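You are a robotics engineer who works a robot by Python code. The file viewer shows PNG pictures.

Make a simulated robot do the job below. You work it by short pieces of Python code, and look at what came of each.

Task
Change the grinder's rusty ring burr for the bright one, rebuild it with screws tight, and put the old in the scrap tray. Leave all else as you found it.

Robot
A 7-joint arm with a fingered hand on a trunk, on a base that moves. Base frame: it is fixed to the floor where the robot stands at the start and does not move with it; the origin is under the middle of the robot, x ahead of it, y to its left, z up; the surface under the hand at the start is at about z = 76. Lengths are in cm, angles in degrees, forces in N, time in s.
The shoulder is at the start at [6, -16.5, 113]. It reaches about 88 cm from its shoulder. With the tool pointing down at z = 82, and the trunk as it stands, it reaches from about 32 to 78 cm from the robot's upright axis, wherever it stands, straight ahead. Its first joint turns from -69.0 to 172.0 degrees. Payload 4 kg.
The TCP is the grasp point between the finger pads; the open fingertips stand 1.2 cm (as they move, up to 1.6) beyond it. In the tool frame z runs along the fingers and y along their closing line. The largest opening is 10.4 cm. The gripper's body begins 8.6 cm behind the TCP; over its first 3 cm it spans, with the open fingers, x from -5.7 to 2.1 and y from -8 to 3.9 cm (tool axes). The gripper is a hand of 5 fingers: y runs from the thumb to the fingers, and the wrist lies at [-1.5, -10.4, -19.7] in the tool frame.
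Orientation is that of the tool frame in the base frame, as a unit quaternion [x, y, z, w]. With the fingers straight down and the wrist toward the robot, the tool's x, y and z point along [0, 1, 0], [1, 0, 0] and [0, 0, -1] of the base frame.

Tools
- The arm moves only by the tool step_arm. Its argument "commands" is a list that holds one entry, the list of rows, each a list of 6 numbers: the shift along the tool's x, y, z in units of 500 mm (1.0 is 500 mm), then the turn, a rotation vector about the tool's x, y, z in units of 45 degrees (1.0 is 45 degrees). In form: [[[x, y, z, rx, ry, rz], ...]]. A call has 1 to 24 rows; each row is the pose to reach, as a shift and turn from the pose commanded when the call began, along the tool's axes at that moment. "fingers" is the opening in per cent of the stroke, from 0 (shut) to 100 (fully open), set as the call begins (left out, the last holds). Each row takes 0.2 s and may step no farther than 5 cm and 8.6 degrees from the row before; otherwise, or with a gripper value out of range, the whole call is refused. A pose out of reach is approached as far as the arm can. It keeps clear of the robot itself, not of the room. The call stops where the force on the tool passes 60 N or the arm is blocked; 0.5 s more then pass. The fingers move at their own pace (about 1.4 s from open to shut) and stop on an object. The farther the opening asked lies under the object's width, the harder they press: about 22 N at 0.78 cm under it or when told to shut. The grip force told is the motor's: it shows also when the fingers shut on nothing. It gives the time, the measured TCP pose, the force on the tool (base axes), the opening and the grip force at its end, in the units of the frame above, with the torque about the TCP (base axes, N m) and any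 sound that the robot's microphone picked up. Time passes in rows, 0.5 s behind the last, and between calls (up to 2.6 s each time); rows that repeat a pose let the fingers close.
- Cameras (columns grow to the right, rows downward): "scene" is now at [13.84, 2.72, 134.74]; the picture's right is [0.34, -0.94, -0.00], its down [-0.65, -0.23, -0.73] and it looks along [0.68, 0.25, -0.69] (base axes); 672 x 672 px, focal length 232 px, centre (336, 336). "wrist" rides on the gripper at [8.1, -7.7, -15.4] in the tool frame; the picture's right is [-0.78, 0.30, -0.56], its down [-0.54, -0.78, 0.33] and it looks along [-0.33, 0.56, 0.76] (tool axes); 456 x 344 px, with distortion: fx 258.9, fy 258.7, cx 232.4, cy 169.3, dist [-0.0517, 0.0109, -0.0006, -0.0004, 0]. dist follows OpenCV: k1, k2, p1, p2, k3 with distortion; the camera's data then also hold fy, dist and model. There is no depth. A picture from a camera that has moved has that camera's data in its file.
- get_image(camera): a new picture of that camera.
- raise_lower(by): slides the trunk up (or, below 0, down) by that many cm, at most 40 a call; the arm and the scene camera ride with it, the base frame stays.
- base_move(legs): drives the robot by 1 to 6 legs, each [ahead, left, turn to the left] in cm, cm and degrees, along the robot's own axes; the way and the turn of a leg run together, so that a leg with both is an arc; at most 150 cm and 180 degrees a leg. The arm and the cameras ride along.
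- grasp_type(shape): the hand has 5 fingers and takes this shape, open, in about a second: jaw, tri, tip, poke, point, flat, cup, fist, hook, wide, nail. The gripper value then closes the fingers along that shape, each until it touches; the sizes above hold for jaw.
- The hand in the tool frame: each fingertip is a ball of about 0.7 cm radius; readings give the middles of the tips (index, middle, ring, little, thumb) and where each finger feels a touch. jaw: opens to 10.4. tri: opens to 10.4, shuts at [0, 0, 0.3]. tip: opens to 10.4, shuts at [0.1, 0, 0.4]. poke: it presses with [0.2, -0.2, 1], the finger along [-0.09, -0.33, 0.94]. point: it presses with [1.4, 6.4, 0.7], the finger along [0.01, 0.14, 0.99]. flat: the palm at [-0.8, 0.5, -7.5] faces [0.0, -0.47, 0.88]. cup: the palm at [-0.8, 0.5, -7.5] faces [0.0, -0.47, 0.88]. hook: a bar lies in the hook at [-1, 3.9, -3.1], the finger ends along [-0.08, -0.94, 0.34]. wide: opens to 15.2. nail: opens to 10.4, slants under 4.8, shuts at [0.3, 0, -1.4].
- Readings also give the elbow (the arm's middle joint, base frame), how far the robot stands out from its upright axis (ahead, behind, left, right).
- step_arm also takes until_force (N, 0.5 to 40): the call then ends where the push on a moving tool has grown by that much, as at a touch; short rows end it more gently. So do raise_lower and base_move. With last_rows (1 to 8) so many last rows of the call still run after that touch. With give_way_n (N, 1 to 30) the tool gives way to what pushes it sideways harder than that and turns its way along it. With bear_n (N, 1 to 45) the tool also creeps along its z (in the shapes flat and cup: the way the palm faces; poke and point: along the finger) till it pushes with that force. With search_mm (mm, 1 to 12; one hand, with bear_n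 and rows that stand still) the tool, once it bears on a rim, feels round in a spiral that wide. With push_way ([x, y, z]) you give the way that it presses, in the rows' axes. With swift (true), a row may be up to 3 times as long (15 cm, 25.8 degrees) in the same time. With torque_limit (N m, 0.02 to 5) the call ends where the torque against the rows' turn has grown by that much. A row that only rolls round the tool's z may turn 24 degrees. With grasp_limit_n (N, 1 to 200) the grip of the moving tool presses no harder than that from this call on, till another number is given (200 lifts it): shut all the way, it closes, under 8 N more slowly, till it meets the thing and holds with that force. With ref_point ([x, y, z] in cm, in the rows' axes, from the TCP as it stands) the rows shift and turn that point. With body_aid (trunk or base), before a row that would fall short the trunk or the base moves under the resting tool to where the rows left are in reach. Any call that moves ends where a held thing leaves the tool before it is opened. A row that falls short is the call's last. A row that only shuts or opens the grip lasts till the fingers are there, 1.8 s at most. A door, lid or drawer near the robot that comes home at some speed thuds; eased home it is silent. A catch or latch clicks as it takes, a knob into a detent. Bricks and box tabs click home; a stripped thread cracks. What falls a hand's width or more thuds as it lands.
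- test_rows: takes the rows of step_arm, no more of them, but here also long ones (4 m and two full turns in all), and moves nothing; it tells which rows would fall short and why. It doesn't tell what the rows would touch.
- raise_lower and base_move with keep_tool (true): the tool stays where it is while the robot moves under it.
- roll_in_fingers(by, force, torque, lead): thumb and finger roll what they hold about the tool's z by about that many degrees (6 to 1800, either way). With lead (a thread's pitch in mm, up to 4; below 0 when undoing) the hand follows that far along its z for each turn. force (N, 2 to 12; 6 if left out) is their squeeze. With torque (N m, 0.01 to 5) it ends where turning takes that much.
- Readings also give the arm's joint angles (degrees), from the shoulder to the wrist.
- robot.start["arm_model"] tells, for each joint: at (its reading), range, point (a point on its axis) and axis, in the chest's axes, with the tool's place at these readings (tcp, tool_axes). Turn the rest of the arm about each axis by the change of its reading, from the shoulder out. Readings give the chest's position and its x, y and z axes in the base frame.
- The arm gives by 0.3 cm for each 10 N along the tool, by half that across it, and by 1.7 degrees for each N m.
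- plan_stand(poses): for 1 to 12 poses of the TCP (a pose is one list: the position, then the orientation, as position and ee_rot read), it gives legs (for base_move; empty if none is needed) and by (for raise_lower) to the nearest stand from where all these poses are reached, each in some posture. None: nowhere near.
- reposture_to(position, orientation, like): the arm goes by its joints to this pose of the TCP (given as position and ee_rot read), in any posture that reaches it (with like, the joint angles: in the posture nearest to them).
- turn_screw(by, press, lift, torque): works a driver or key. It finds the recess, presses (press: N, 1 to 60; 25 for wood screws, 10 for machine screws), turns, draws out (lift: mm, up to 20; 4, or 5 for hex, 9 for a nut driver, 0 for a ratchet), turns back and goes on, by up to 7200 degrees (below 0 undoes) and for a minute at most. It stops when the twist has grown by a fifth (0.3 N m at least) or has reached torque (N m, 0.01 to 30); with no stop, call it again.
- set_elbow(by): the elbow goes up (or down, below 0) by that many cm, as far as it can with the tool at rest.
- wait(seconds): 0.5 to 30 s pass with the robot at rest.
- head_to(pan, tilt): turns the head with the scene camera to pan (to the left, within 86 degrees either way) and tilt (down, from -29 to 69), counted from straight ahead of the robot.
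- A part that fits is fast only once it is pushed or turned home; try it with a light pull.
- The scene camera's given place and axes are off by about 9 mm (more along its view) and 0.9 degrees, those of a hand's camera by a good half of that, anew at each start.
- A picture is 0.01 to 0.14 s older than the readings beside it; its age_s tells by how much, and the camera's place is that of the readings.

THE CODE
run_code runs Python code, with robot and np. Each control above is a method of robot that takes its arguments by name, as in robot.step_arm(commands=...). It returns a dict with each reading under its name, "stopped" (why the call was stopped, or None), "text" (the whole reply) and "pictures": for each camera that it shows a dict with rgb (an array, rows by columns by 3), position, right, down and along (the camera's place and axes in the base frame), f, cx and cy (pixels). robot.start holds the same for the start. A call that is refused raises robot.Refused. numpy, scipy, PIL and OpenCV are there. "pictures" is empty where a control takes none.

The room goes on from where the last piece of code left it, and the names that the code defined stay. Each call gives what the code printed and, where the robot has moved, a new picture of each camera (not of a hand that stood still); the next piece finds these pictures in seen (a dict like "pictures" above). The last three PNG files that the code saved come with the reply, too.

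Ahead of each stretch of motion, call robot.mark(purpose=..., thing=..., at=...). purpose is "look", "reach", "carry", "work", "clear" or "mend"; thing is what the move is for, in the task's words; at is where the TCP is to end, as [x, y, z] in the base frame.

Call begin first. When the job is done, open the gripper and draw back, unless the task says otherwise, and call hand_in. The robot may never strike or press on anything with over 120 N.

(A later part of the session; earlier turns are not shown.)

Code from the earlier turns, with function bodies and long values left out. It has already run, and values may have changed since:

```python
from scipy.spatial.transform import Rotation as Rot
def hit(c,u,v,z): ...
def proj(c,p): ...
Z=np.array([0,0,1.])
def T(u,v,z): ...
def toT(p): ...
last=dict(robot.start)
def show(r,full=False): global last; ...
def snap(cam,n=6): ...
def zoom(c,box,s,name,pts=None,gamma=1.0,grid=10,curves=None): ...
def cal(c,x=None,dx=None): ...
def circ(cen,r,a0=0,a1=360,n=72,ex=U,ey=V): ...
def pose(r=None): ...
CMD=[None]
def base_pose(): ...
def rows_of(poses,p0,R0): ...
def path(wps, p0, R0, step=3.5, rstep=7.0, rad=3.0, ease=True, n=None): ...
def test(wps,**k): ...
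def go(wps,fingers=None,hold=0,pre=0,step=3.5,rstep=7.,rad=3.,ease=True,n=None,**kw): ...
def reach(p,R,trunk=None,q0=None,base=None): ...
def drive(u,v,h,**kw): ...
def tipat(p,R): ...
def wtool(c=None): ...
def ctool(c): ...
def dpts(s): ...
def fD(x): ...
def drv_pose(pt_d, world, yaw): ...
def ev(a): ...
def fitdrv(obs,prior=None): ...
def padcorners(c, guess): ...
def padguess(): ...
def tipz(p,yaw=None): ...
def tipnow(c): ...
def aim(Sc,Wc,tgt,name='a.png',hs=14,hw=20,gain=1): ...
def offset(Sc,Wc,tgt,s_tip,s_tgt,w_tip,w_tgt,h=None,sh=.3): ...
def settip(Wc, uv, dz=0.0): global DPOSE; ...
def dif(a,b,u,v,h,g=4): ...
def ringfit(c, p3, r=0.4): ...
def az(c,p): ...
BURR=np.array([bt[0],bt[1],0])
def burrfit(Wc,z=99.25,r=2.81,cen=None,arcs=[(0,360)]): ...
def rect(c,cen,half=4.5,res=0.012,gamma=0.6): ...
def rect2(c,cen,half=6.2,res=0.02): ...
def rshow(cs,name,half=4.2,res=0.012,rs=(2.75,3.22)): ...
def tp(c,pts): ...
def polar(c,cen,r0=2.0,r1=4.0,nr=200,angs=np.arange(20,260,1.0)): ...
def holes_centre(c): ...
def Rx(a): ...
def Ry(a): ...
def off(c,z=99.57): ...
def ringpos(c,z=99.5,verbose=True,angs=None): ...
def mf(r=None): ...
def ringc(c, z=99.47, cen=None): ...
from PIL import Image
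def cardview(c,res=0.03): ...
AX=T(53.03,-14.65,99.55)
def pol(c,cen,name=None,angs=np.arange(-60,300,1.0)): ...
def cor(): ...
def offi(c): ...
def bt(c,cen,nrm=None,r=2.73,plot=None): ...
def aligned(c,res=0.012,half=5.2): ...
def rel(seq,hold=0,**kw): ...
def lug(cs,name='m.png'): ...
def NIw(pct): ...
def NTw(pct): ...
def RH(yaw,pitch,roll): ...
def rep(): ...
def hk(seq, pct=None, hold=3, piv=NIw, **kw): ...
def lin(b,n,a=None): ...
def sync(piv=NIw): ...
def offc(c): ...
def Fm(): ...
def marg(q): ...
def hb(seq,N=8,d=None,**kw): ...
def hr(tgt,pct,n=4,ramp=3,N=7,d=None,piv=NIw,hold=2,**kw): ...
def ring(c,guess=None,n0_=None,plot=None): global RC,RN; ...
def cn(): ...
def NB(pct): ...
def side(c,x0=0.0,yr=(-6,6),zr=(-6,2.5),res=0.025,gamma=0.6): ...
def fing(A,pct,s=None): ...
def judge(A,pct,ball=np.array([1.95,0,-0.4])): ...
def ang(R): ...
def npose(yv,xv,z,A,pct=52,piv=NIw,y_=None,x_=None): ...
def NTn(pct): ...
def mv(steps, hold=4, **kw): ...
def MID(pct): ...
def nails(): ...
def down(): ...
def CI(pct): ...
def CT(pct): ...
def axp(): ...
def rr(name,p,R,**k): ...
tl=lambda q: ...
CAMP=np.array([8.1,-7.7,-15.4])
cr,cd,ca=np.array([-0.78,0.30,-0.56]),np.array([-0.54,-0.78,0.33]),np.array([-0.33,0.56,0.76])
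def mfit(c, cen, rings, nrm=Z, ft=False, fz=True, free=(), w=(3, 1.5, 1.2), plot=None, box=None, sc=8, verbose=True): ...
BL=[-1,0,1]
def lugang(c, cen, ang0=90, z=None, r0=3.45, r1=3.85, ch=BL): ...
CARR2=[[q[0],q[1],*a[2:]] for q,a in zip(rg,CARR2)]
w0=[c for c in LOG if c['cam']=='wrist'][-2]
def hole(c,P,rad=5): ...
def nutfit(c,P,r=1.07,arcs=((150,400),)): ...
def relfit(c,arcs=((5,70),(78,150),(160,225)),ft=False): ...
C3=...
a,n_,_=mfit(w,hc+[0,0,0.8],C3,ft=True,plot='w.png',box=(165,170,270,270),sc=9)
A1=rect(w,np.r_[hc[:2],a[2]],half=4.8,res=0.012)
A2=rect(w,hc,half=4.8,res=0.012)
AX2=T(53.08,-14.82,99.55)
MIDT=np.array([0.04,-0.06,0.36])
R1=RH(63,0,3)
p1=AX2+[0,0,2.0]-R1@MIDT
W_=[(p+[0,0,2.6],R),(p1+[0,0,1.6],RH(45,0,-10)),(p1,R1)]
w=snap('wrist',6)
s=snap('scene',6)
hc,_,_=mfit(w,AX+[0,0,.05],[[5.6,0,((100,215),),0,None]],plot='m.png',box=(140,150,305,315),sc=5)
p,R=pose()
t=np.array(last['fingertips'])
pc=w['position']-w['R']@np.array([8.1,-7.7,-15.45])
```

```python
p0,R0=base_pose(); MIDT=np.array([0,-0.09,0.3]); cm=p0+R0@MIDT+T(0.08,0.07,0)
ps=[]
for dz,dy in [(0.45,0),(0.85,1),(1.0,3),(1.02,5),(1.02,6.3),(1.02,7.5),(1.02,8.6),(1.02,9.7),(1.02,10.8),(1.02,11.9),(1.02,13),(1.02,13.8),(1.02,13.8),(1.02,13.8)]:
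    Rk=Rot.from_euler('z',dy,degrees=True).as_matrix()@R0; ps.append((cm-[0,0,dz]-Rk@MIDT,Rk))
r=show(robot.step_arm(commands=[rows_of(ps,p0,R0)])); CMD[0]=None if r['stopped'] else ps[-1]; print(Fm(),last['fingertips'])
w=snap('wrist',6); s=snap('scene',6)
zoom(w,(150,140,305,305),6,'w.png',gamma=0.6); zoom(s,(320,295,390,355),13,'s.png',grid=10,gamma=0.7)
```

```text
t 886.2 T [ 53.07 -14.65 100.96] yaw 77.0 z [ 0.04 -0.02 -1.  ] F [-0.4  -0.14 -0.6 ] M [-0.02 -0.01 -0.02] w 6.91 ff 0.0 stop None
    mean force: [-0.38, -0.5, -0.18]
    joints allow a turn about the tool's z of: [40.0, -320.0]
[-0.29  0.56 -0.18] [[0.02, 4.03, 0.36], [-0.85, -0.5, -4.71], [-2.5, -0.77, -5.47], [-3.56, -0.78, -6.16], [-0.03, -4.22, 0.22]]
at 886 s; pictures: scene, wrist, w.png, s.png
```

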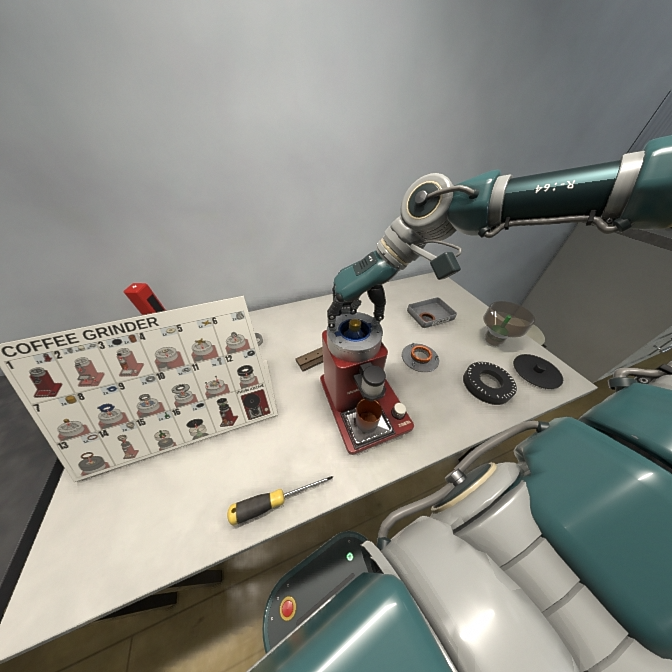

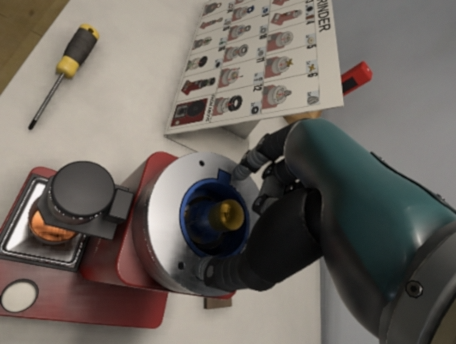

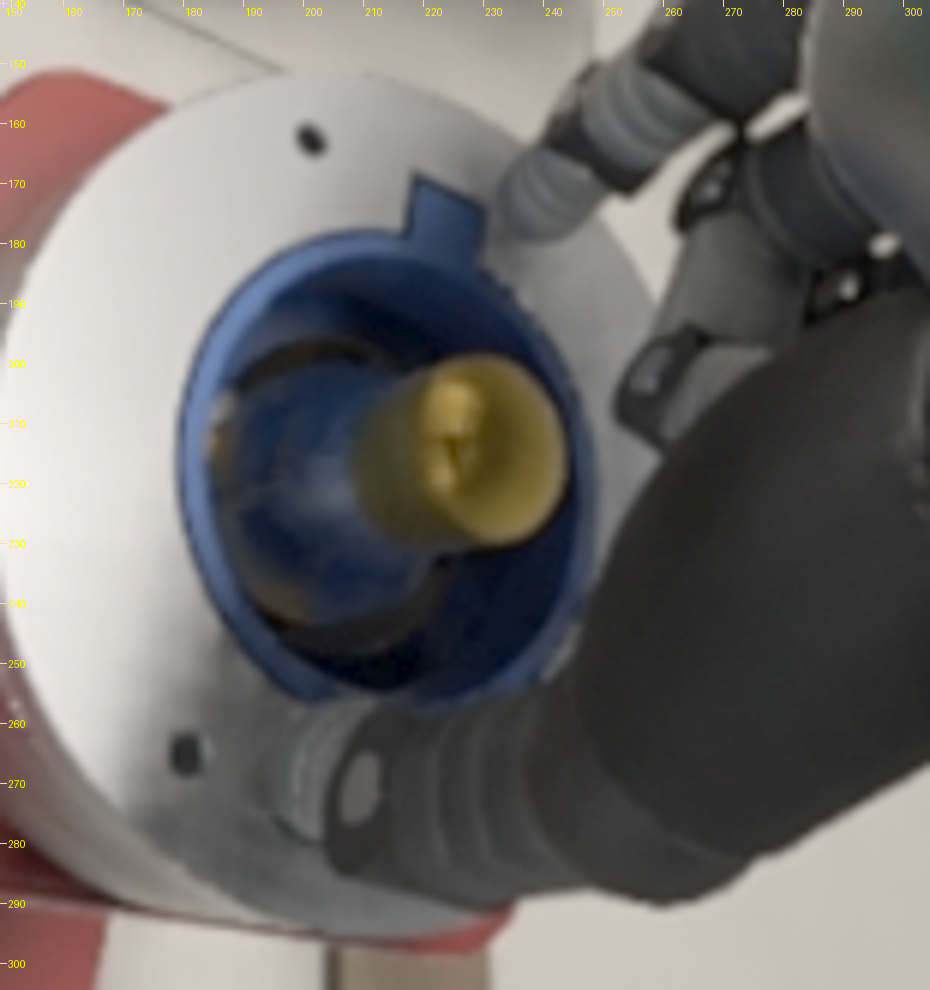

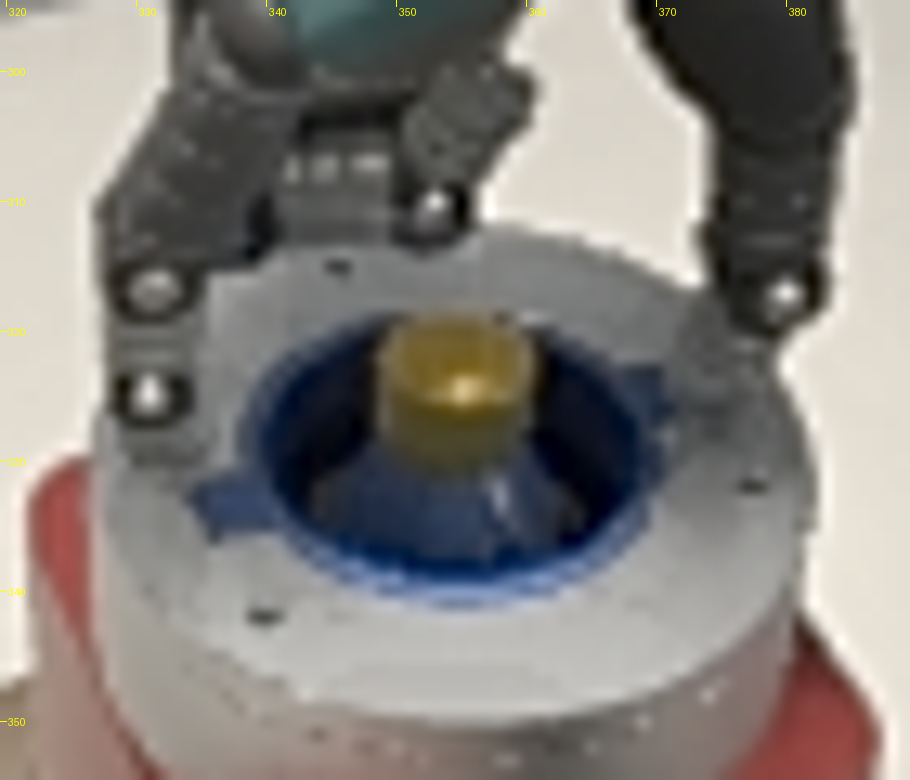

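```python
b0,_,_=mfit(w0,T(81.6,7.2,77.5),[[2.72,0,[(-80,80)],0,None],[2.72,-1.5,[(110,250)],0,None]],fz=False,plot='m.png',box=(175,128,215,168),sc=20,w=(3,1.5))
print(toT(BURR))
def segd(a,b,P):
    d=b-a; t=np.clip((P-a)@d/(d@d),0,1); return np.linalg.norm(a+t*d-P)
OBS={'card':np.array([68.6,4.5,102.3]),'card2':np.array([68.6,15,102.3]),'nut':np.array([53,-14.8,101.7]),'hous':np.array([57,-11,99.5])}
def simpath(ps,base=None,trunk=None,q0=None,every=2):
    q=np.array(last['joint angles']) if q0 is None else q0
    for i,(P_,R_) in enumerate(ps):
        e,q,el,wr=reach(P_,R_,q0=q,base=base,trunk=trunk); cam=toT(P_+R_@(CAMP-1.2*ca))
        if i%every==0 or i==len(ps)-1: print(toT(P_).round(1),'e',np.round(e,1),np.round(q),'el',el.round(0),'wr',wr.round(0),'cam',cam.round(0),{k:round(float(segd(el,wr,o)),1) for k,o in OBS.items()})
    return q
for b in [(13,5,32),(13,4,40)]:
    print(b); dth=b[2]-9.6; Rz_=Rot.from_euler('z',dth,degrees=True).as_matrix(); p,R=pose(); o=T(9.3,4.2,0)
    pa=Rz_@(p+[0,0,7]-o)+T(b[0],b[1],0); Ra_=Rz_@R
    simpath(path([(T(76,1,106),RH(88,0,5)),(T(81.6,6,88),RH(85,0,5)),(T(81.6,7.2,77.5),RH(85,0,5))],pa,Ra_),base=b,every=3)
```

```text
centre [81.51  7.21 77.5 ] tilt [ 0. -0.] rings [(2.72, 0.0), (2.72, -1.5)] n [52, 46] res 0.10
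[81.6   7.21  0.  ]
(13, 5, 32)
[ 62.1   4.  107.8] e 0.0 [  5. 128.  -1. 109. -21.  60. 117.] el [ 41. -28. 131.] wr [ 64.  -6. 128.] cam [ 54.  -6. 124.] {'card': 27.9, 'card2': 33.3, 'nut': 27.2, 'hous': 28.8}
[ 70.9   2.1 106.6] e 0.0 [ -8. 127.   2.  94. -21.  60. 113.] el [ 45. -26. 130.] wr [ 71.  -8. 126.] cam [ 62.  -7. 122.] {'card': 27.5, 'card2': 33.7, 'nut': 27.0, 'hous': 28.8}
[ 77.3   2.1 101.9] e 0.0 [-22. 127.   7.  85. -20.  55. 109.] el [ 49. -24. 128.] wr [ 77.  -8. 122.] cam [ 67.  -6. 117.] {'card': 24.6, 'card2': 31.4, 'nut': 24.9, 'hous': 26.3}
[80.   4.6 93.1] e 0.0 [-39. 127.  14.  81. -17.  45. 104.] el [ 53. -21. 124.] wr [ 79.  -6. 113.] cam [ 70.  -3. 109.] {'card': 18.1, 'card2': 25.6, 'nut': 20.9, 'hous': 21.3}
[81.6  6.5 83.9] e 0.0 [-57. 127.  22.  77. -13.  38.  97.] el [ 57. -18. 120.] wr [ 80.  -4. 104.] cam [71. -1. 99.] {'card': 13.9, 'card2': 22.4, 'nut': 16.9, 'hous': 16.6}
[81.6  7.2 77.5] e 0.0 [-64. 140.   6.  73.  26.  35.  69.] el [ 59. -11. 119.] wr [80. -3. 97.] cam [71. -0. 93.] {'card': 11.5, 'card2': 21.2, 'nut': 17.4, 'hous': 15.4}
(13, 4, 40)
[ 61.6   9.2 107.8] e 0.0 [  7. 128.  -3. 110. -22.  60. 117.] el [ 45. -26. 131.] wr [ 65.  -1. 128.] cam [ 55.  -1. 124.] {'card': 26.1, 'card2': 30.0, 'nut': 27.5, 'hous': 29.2}
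[ 69.9   4.4 106.8] e 0.0 [  5. 125.  -9.  98. -24.  61. 115.] el [ 46. -26. 129.] wr [ 71.  -6. 127.] cam [ 61.  -5. 122.] {'card': 26.5, 'card2': 32.1, 'nut': 26.7, 'hous': 28.5}
[ 76.9   1.8 103.1] e 0.0 [ -4. 122.  -8.  88. -26.  58. 113.] el [ 49. -25. 127.] wr [ 76.  -9. 123.] cam [ 67.  -6. 119.] {'card': 25.6, 'card2': 32.3, 'nut': 24.9, 'hous': 26.7}
[79.8  4.4 93.8] e 0.0 [-23. 118.   0.  86. -25.  47. 109.] el [ 53. -22. 124.] wr [ 79.  -6. 114.] cam [ 69.  -3. 109.] {'card': 18.5, 'card2': 26.0, 'nut': 20.7, 'hous': 21.4}
[81.6  6.4 84.2] e 0.0 [-46. 117.  13.  81. -20.  37. 102.] el [ 57. -19. 119.] wr [ 80.  -4. 104.] cam [ 71.  -1. 100.] {'card': 14.2, 'card2': 22.4, 'nut': 17.0, 'hous': 16.7}
[81.6  7.2 77.5] e 0.0 [-62. 117.  22.  77. -16.  32.  95.] el [ 59. -18. 116.] wr [80. -3. 97.] cam [71. -0. 93.] {'card': 13.0, 'card2': 22.1, 'nut': 14.4, 'hous': 13.6}
at 886 s; pictures: m.png
```

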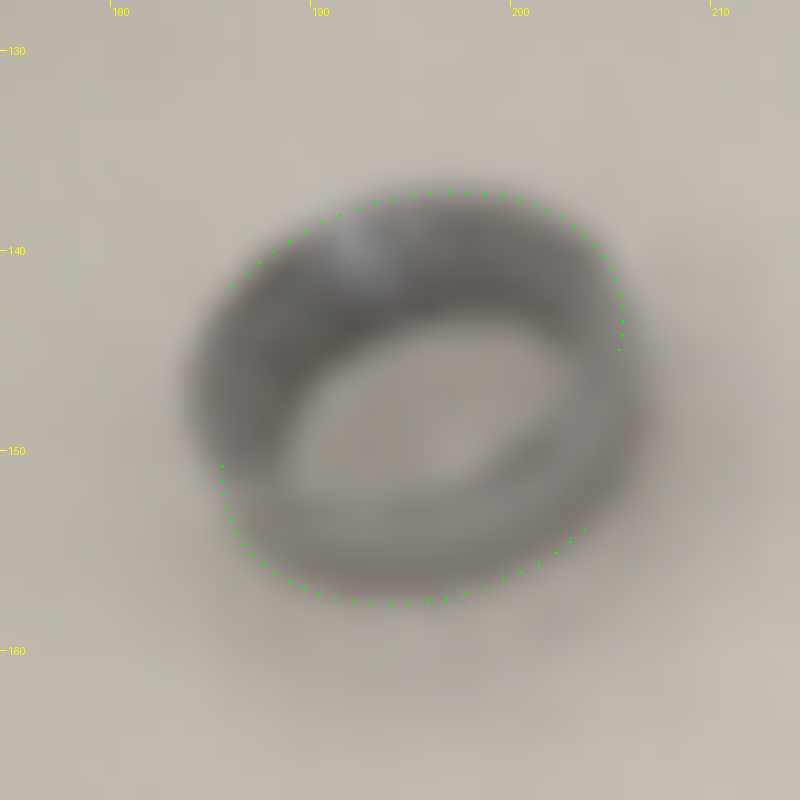

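```python
p,R=base_pose()
robot.mark(purpose='reach',thing='bright ring burr',at=[float(x) for x in T(81.55,7.2,77.5)])
r=go([(p+[0,0,3],R),(p+[0,0,8.5]+T(1,-1.5,0),RH(66,0,2))],fingers=70,rad=1.5)
drive(13,3.5,41)
print(last['joint angles'],toT(last['elbow']),last['chest position'])
Rb_=RH(88,0,2); MIDT=np.array([0,-0.06,0.32]); BB=T(81.55,7.2,77.15)
W_=[(T(76,2,107),Rb_),(T(81.3,6.3,92),Rb_),(BB+[0,0,3.2]-Rb_@MIDT,Rb_)]
test(W_); test(W_+[(BB-Rb_@MIDT,Rb_)]); simpath(path(W_,*base_pose()),every=3)
```

```text
t 887.6 T [ 54.06 -16.03 109.23] yaw 66.4 z [ 0.03 -0.01 -1.  ] F [-0.81  0.16  0.9 ] M [-0.02 -0.02 -0.04] w 7.26 ff 0.0 stop None
    joints allow a turn about the tool's z of: [40.0, -330.0]
t 889.6 T [ 61.78   9.11 109.37] yaw 97.6 z [ 0.03  0.   -1.  ] F [ 0.   -0.22  0.1 ] M [-0.    0.01  0.01] w 7.26 ff 0.0 stop None
base [13.32  3.86] 40.7
[10.2, 131.9, -4.9, 111.3, -20.4, 56.6, 124.9] [ 43.42 -25.57 132.09] [10.55, 8.89, 109.61]
15 every row is in reach
fingertips at the last pose, as now bent (base frame): [[69.0, 45.4, 80.2], [71.4, 41.3, 85.3], [73.1, 41.6, 86.2], [74.1, 42.1, 86.9], [72.5, 37.4, 80.3]]
16 every row is in reach
fingertips at the last pose, as now bent (base frame): [[69.0, 45.4, 77.0], [71.4, 41.3, 82.1], [73.1, 41.6, 83.0], [74.1, 42.1, 83.7], [72.5, 37.4, 77.1]]
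[ 63.1   8.5 109.2] e 0.0 [  9. 131.  -6. 109. -21.  58. 124.] el [ 44. -26. 132.] wr [ 65.  -2. 129.] cam [ 55.  -1. 125.] {'card': 27.6, 'card2': 31.7, 'nut': 28.6, 'hous': 30.4}
[ 71.4   4.3 107.8] e 0.0 [  4. 126.  -8.  95. -23.  62. 119.] el [ 47. -25. 130.] wr [ 72.  -6. 128.] cam [ 63.  -4. 124.] {'card': 27.7, 'card2': 33.1, 'nut': 27.5, 'hous': 29.5}
[ 77.5   3.2 102.7] e 0.0 [ -9. 122.  -4.  85. -24.  59. 113.] el [ 51. -24. 127.] wr [ 78.  -7. 122.] cam [ 68.  -5. 119.] {'card': 25.1, 'card2': 31.4, 'nut': 25.0, 'hous': 26.7}
[80.7  5.8 93.7] e 0.0 [-29. 120.   5.  81. -21.  51. 107.] el [ 55. -21. 123.] wr [ 81.  -5. 113.] cam [ 71.  -2. 110.] {'card': 19.0, 'card2': 25.8, 'nut': 21.2, 'hous': 21.9}
[81.5  7.  84. ] e 0.0 [-49. 118.  14.  78. -17.  42.  99.] el [ 58. -19. 119.] wr [ 82.  -3. 104.] cam [ 72.  -1. 100.] {'card': 14.6, 'card2': 22.8, 'nut': 17.4, 'hous': 17.2}
[81.5  7.3 80.7] e 0.0 [-56. 118.  18.  76. -15.  40.  95.] el [ 59. -18. 117.] wr [ 82.  -3. 100.] cam [72. -1. 97.] {'card': 13.8, 'card2': 22.5, 'nut': 16.1, 'hous': 15.6}
at 890 s; pictures: scene, wrist
```

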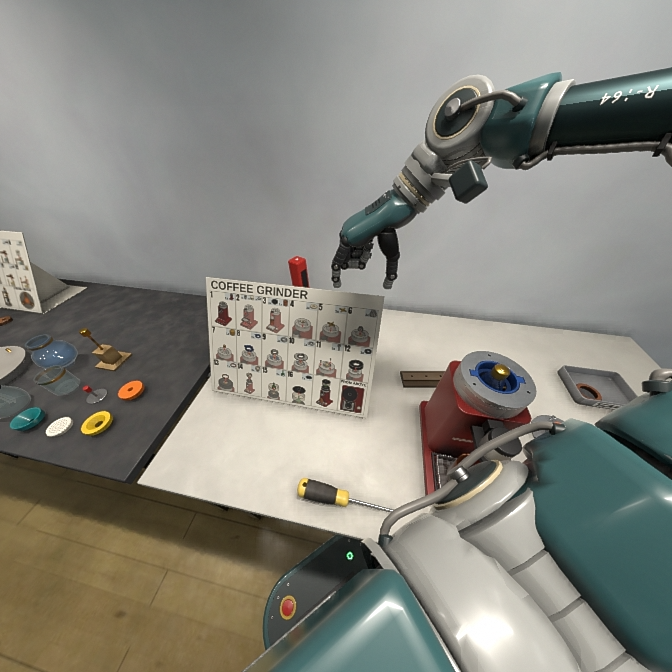

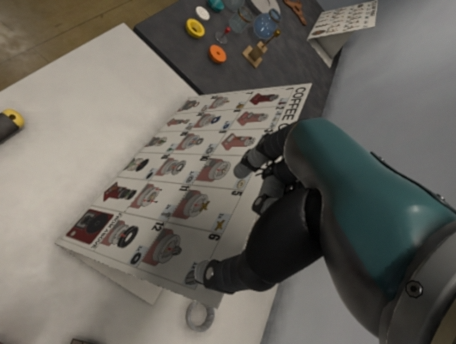

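```python
W_=[(T(76,2,107.5),Rb_),(T(81.3,6.3,93),Rb_),(BB+[0,0,5]-Rb_@MIDT,Rb_)]
r=go(W_,fingers=68,hold=1); print(last['joint angles'],toT(last['elbow']),last['fingertips'])
w=snap('wrist',8); s=snap('scene',4)
uv=proj(cal(w),T(81.55,7.2,77.5)); bx=(int(uv[0])-50,int(uv[1])-50,int(uv[0])+50,int(uv[1])+50)
zoom(w,bx,9,'w.png',gamma=0.7,curves=[proj(cal(w),circ(T(81.55,7.2,77.5),2.72)),proj(cal(w),circ(T(81.55,7.2,76),2.72))])
```

```text
t 893.8 T [81.54  7.45 82.49] yaw 88.0 z [ 0.04  0.   -1.  ] F [-0.36  0.17  0.4 ] M [0.   0.01 0.03] w 7.15 ff 0.1 stop None
    joints allow a turn about the tool's z of: [180.0, -40.0]
[-50.3, 118.0, 15.1, 78.8, -17.2, 40.0, 98.3] [ 58.47 -18.46 118.34] [[0.0, 4.15, 0.44], [-0.91, -0.38, -4.72], [-2.52, -0.72, -5.5], [-3.7, -0.79, -6.18], [-0.03, -4.19, 0.25]]
at 894 s; pictures: scene, wrist, w.png
```

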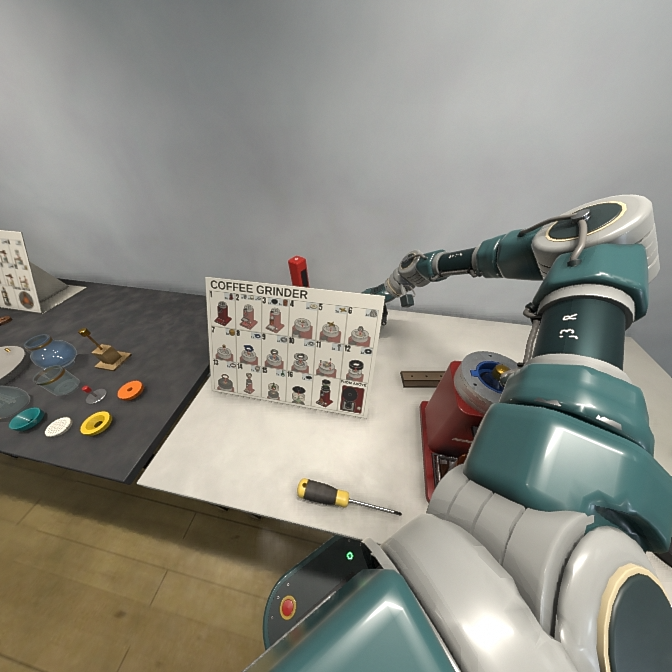

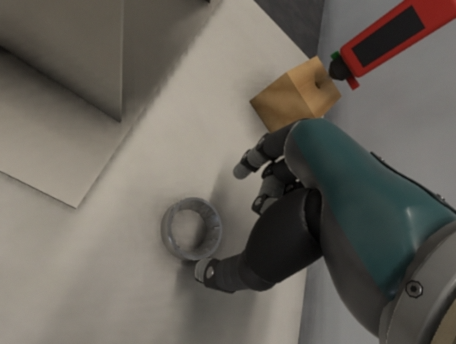

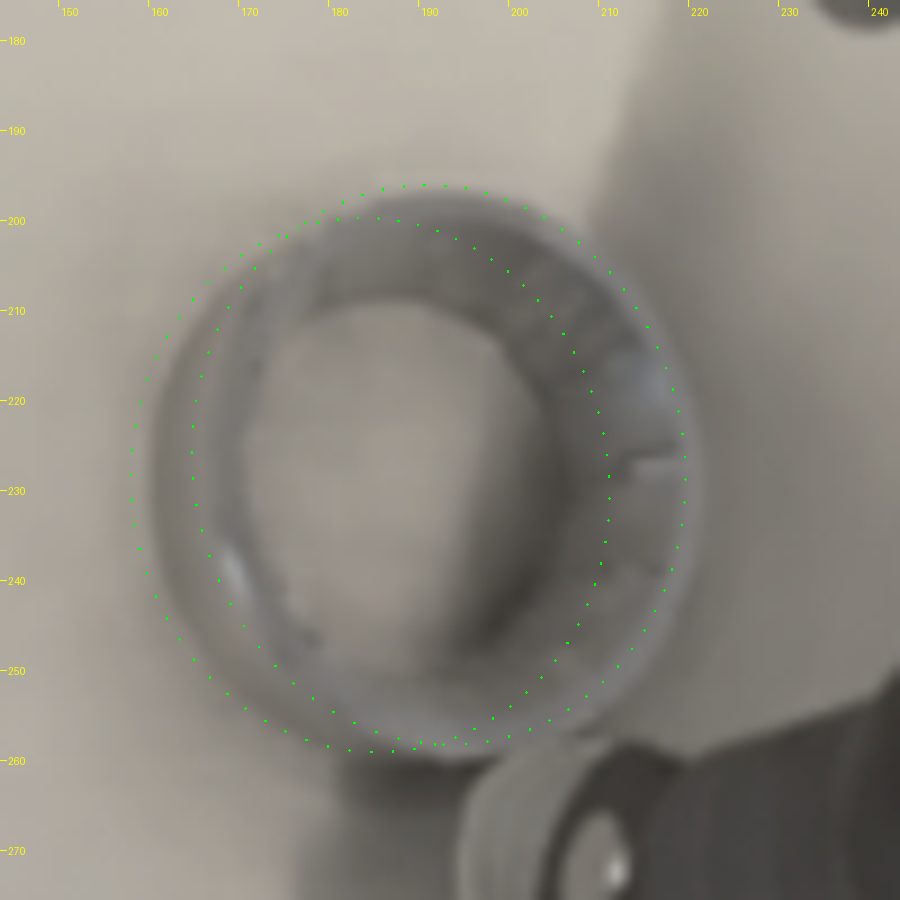

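```python
b1,_,rgb_=mfit(w,T(81.7,7.05,77.5),[[2.72,0,[(-60,0),(40,110)],0,None],[2.72,-1.5,[(135,245)],0,None]],fz=False,plot='m.png',box=(150,185,235,270),sc=10,w=(3,1.5))
p,R=pose(); pc=w['position']-w['R']@np.array([8.1,-7.7,-15.45]); print('tcp by reading',toT(p),'by camera',toT(pc),'commanded',toT(base_pose()[0]))
print('in tool',(R.T@(b1-pc)).round(2))
```

```text
centre [81.72  7.23 77.5 ] tilt [-0. -0.] rings [(2.72, 0.0), (2.72, -1.5)] n [29, 36] res 0.20
tcp by reading [81.54  7.45 82.49] by camera [81.64  7.51 82.34] commanded [81.54  7.26 82.47]
in tool [ 0.09 -0.3   4.84]
at 894 s; pictures: m.png
```

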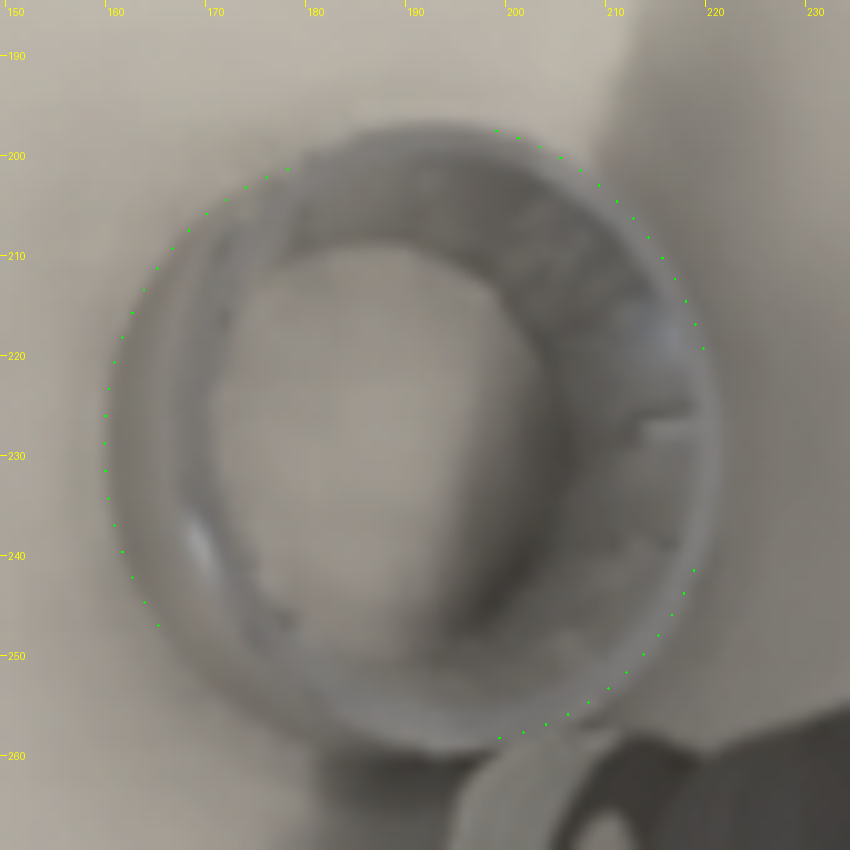

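```python
p0,R0=base_pose(); pg=T(81.58,7.05,77.46)
r=go([(pg,R0)],n=6,fingers=62,hold=2); print(Fm()); p,R=pose(); t=np.array(last['fingertips']); print([toT(p+R@t[i]) for i in (0,4)])
if abs(Fm()[2])<2 and not r['stopped']:
    r=go([],hold=6,fingers=36,grasp_limit_n=12); p,R=pose(); t=np.array(last['fingertips']); print(Fm(),t[0],t[4],[toT(p+R@t[i]) for i in (0,4)])
w=snap('wrist',8); WB0=w
zoom(w,(165,155,275,285),7,'w.png',gamma=0.6)
```

```text
t 895.5 T [81.79  7.11 77.48] yaw 88.0 z [ 0.04  0.   -1.  ] F [ 0.71  0.11 -0.2 ] M [ 0.    0.   -0.01] w 6.61 ff 0.0 stop None
    mean force: [-0.42, 0.07, 0.02]
    joints allow a turn about the tool's z of: [160.0, -20.0]
[0.24 0.35 0.02]
[array([81.89, 11.02, 77.09]), array([81.63,  3.12, 77.14])]
t 897.6 T [81.78  7.1  77.46] yaw 88.0 z [ 0.04  0.   -1.  ] F [-0.25 -0.77  0.9 ] M [-0.   -0.01  0.02] w 4.74 ff 11.6 stop None
    mean force: [-0.01, -0.12, 0.1]
    touch: [[0.01, 2.74, 0.41], -, -, -, [0.01, -2.66, 0.33]]
    joints allow a turn about the tool's z of: [160.0, -20.0]
[-0.1   0.06  0.1 ] [-0.02  3.13  0.39] [-0.04 -3.16  0.22] [array([81.92, 10.23, 77.09]), array([81.72,  3.94, 77.23])]
at 898 s; pictures: scene, wrist, w.png
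```

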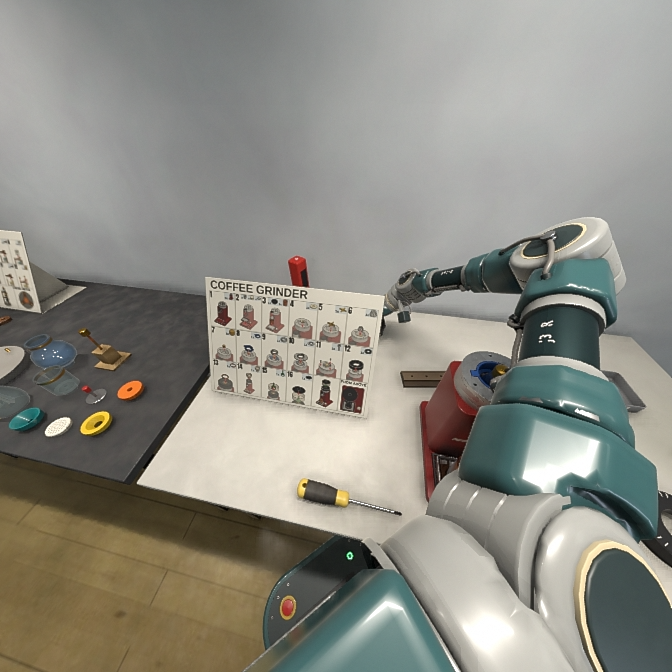

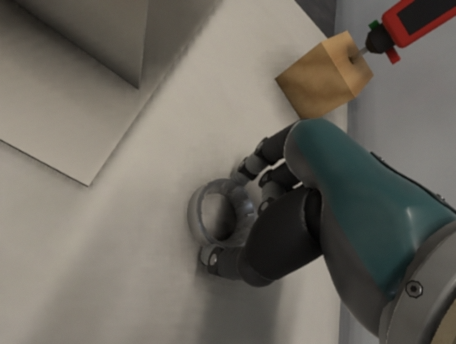

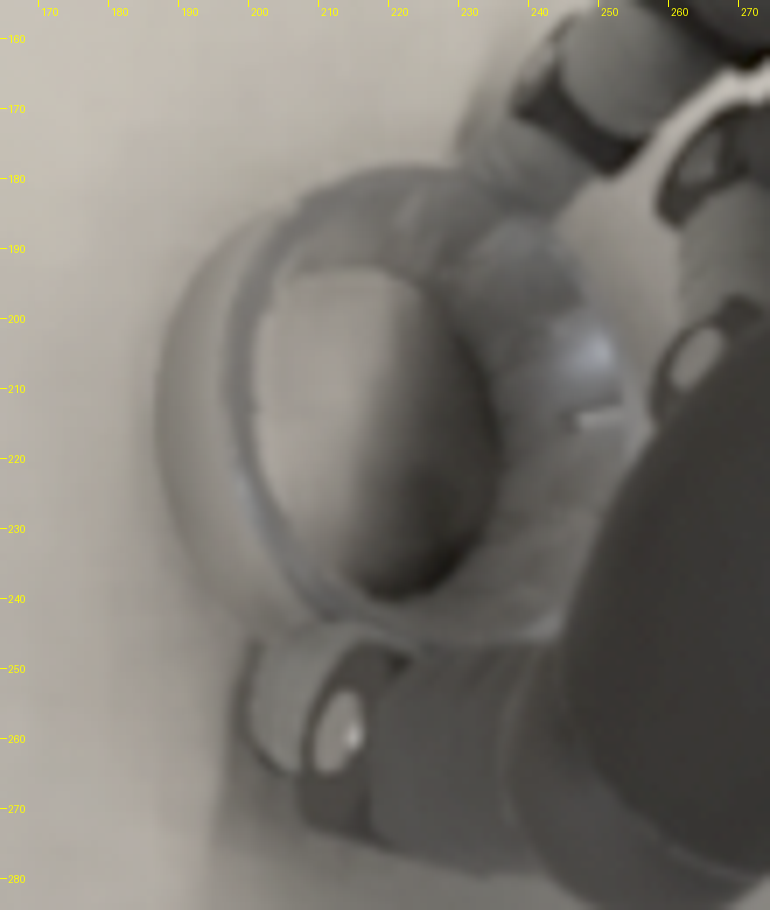

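```python
p,R=base_pose(); PB=np.array([0.01,0.04,0.37]); NB_=pose()[1].T@Z; print(NB_.round(3))
Rs=RH(58,0,2); ps_=AX2+[0,0,4.0]-Rs@PB
W_=[(p+[0,0,6],R),(T(78,-6,100),RH(80,0,2)),(T(63,-13,106.5),RH(66,0,2)),(ps_+[0,0,1.5],Rs),(ps_,Rs)]
test(W_); simpath(path(W_,p,R),every=3)
robot.mark(purpose='carry',thing='bright ring burr into the grinder',at=[float(x) for x in AX2+[0,0,1.2]])
r=go(W_,hold=2); print(Fm(),last['joint angles'],toT(last['elbow']),last['fingertips'])
w=snap('wrist',8); s=snap('scene',6)
zoom(w,(130,150,285,305),6,'w.png',gamma=0.7); uv=proj(cal(s),AX); zoom(s,(int(uv[0])-55,int(uv[1])-60,int(uv[0])+55,int(uv[1])+40),8,'s.png',gamma=0.7)
```

```text
[-0.04  0.   -1.  ]
19 every row is in reach
fingertips at the last pose, as now bent (base frame): [[54.7, 12.4, 103.4], [55.0, 8.9, 109.6], [56.5, 8.4, 110.4], [57.7, 8.3, 110.9], [54.0, 6.1, 103.5]]
[81.6  7.  78.9] e 0.0 [-58. 118.  19.  76. -14.  39.  94.] el [ 59. -18. 116.] wr [82. -3. 99.] cam [72. -1. 95.] {'card': 13.9, 'card2': 22.8, 'nut': 15.5, 'hous': 14.9}
[80.8  4.1 87.2] e 0.0 [-34. 116.   4.  82. -20.  44. 103.] el [ 56. -21. 121.] wr [ 81.  -6. 107.] cam [ 71.  -4. 103.] {'card': 16.9, 'card2': 25.1, 'nut': 18.4, 'hous': 18.6}
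[79.1 -1.9 94.8] e 0.0 [ -6. 119. -18.  87. -21.  51. 106.] el [ 51. -25. 125.] wr [ 79. -12. 115.] cam [ 69.  -9. 111.] {'card': 23.1, 'card2': 31.6, 'nut': 21.7, 'hous': 22.9}
[ 75.3  -7.3 101.2] e 0.0 [ 13. 127. -35.  93. -17.  55. 108.] el [ 45. -28. 129.] wr [ 74. -18. 121.] cam [ 65. -13. 117.] {'card': 29.4, 'card2': 37.9, 'nut': 25.2, 'hous': 26.9}
[ 67.  -11.1 104.8] e 0.0 [ 29. 142. -49. 108. -14.  52. 110.] el [ 34. -29. 133.] wr [ 64. -21. 125.] cam [ 56. -16. 121.] {'card': 34.3, 'card2': 42.7, 'nut': 26.0, 'hous': 28.0}
[ 58.  -13.9 106. ] e 0.0 [ 63. 145. -54. 122. -40.  63. 139.] el [ 24. -36. 123.] wr [ 54. -24. 126.] cam [ 46. -17. 122.] {'card': 39.4, 'card2': 47.5, 'nut': 25.6, 'hous': 29.2}
[ 53.1 -14.9 103.9] e 0.0 [ 87. 145. -58. 131. -53.  76. 154.] el [ 22. -38. 112.] wr [ 48. -24. 124.] cam [ 41. -17. 120.] {'card': 41.2, 'card2': 49.0, 'nut': 24.4, 'hous': 28.9}
t 902.7 T [ 53.1  -14.86 103.74] yaw 58.2 z [ 0.03 -0.01 -1.  ] F [-0.41  0.3  -1.1 ] M [-0.02 -0.01 -0.01] w 4.74 ff 11.7 stop None
    mean force: [0.09, -0.11, -1.49]
    touch: [[-0.07, 2.64, 0.35], -, -, -, [0.03, -2.72, 0.36]]
    joints allow a turn about the tool's z of: [10.0, -220.0]
[-0.14 -0.03 -1.49] [85.0, 146.2, -58.8, 132.1, -52.4, 73.4, 152.8] [ 21.36 -38.08 113.34] [[-0.02, 3.13, 0.39], [-0.92, -0.29, -5.87], [-2.56, -0.38, -6.47], [-3.69, -0.61, -7.08], [-0.04, -3.16, 0.22]]
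at 903 s; pictures: scene, wrist, w.png, s.png
```

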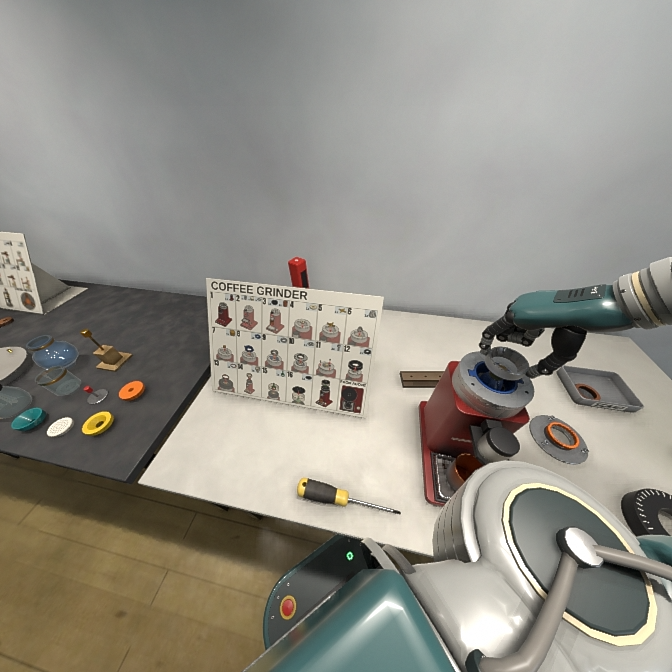

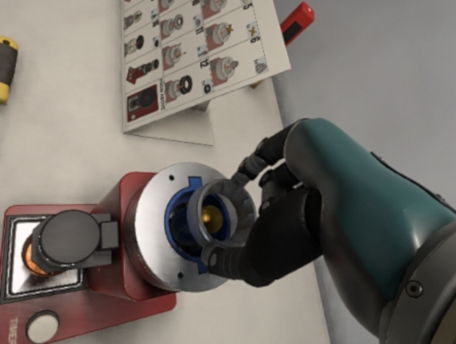

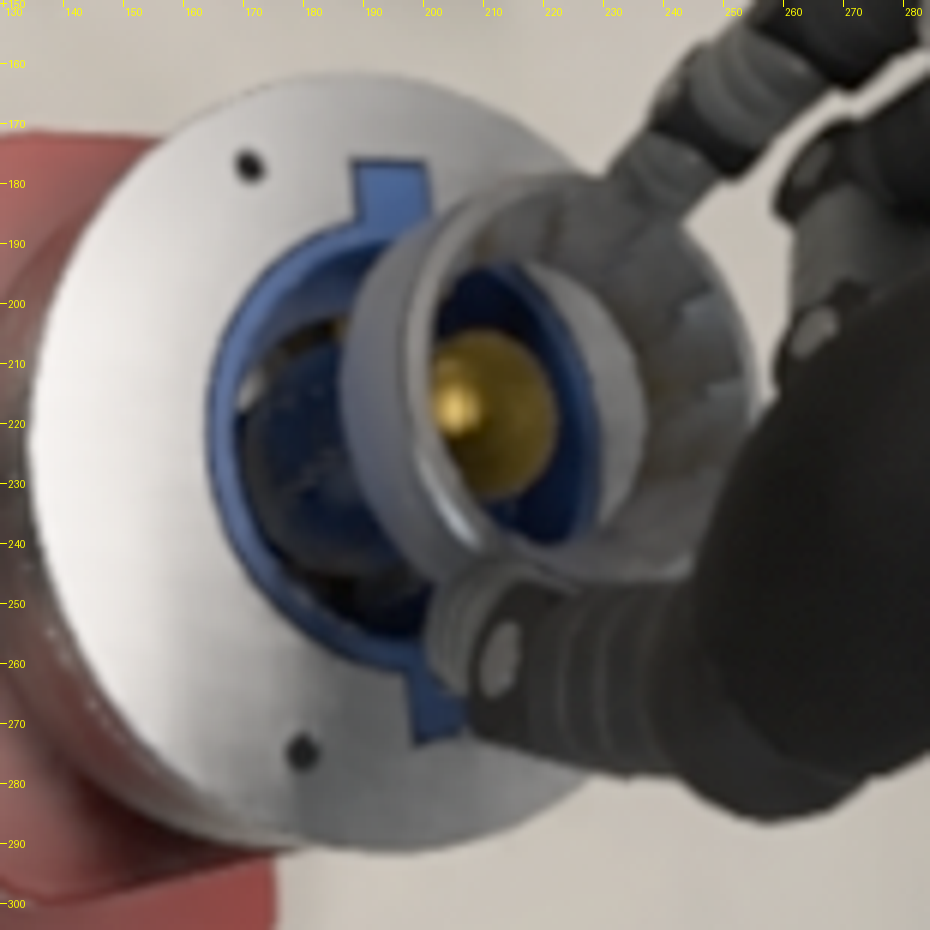

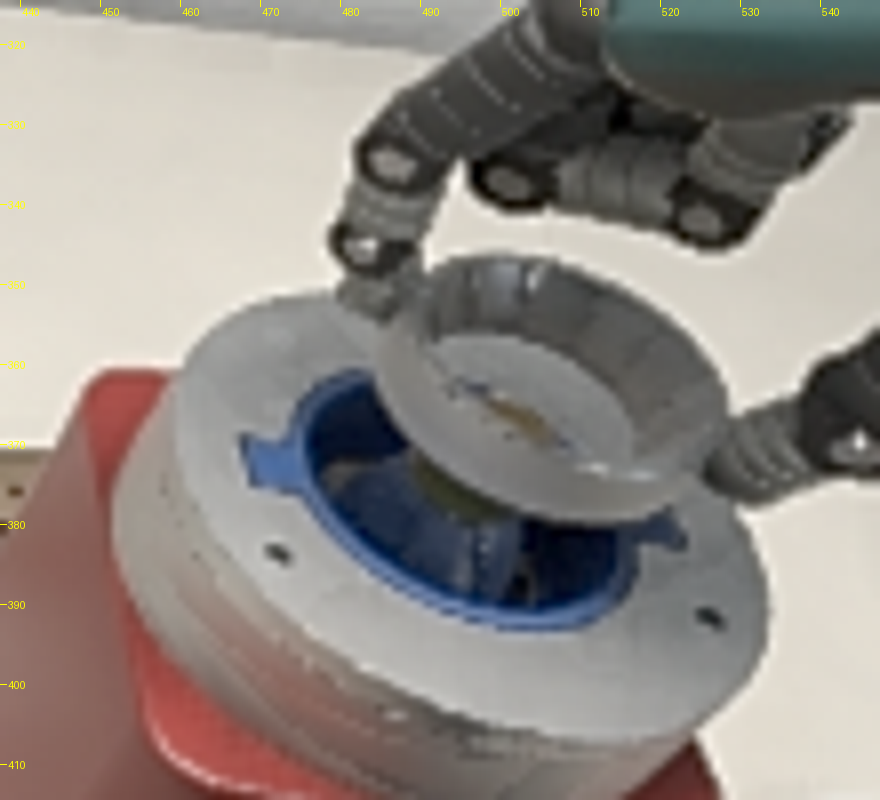

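```python
p,R=pose(); pc=w['position']-w['R']@np.array([8.1,-7.7,-15.45])
BRG=[[2.72,0,[(-50,15),(85,110)],0,None],[2.72,0,[(125,185)],0,None],[2.72,-1.5,[(120,205)],0,None],[2.0,-1.5,[(-50,80)],0,None],[2.4,0,[(115,215)],0,None]]
b2,nb,rgb_=mfit(w,pc+R@PB+[0,0,0.35],BRG,ft=False,fz=False,free=[(3,0),(4,0),(2,1),(3,1)],plot='m.png',box=(175,165,270,260),sc=10,w=(2.5,1.5,1.2))
b3,nb,_=mfit(w,b2,rgb_,ft=True,fz=True,w=(1.5,1.2))
hc,_,_=mfit(w,AX+[0,0,.05],[[5.6,0,((55,165),(235,272)),0,None]])
cc_,ncc,_=mfit(w,hc,[[5.6,0,((55,165),(235,272)),0,None],[3.27,0,[(105,255)],0,None],[2.87,0,[(100,250)],0,None]],free=[(1,0),(2,0)],plot='w.png',box=(125,150,265,300),sc=6)
print([toT(hit(cal(w),*hole(w,hc+q),hc[2])-hc) for q in (T(-2.3,4.05,0),T(-2.35,-4.05,0))])
print('burr - housing',toT(b2-hc),toT(b3-hc),'pinch - housing',toT(pc+R@PB-hc), 'by readings',toT(p+R@PB-AX2))
test([(base_pose()[0]-[0,0,3.3],base_pose()[1])])
```

```text
centre [ 53.24 -14.91 103.75] tilt [0. 0.] rings [(2.72, 0.0), (2.72, 0.0), (2.72, -1.68), (1.95, -1.6), (2.45, 0.0)] n [17, 19, 28, 43, 31] res 0.18
centre [ 53.21 -14.91 103.81] tilt [0.2 0.4] rings [(2.72, 0.0), (2.72, 0.0), (2.72, -1.68), (1.95, -1.6), (2.45, 0.0)] n [18, 19, 28, 43, 30] res 0.10
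centre [ 53.3  -14.71  99.02] tilt [ 0. -0.] rings [(5.6, 0.0)] n [36] res 0.10
centre [ 53.05 -14.94  99.58] tilt [0. 0.] rings [(5.6, 0.0), (3.34, 0.0), (2.92, 0.0)] n [46, 50, 49] res 0.10
[array([-2.26,  3.95,  0.  ]), array([-2.28, -4.31,  0.  ])]
burr - housing [-0.06 -0.2   4.74] [-0.09 -0.2   4.79] pinch - housing [-0.25 -0.19  4.39] by readings [ 0.05 -0.01  3.82]
1 every row is in reach
fingertips at the last pose, as now bent (base frame): [[54.7, 12.4, 100.1], [55.0, 8.9, 106.4], [56.5, 8.6, 107.1], [57.7, 8.3, 107.7], [54.0, 6.1, 100.2]]
at 903 s; pictures: scene, wrist, m.png, w.png
```

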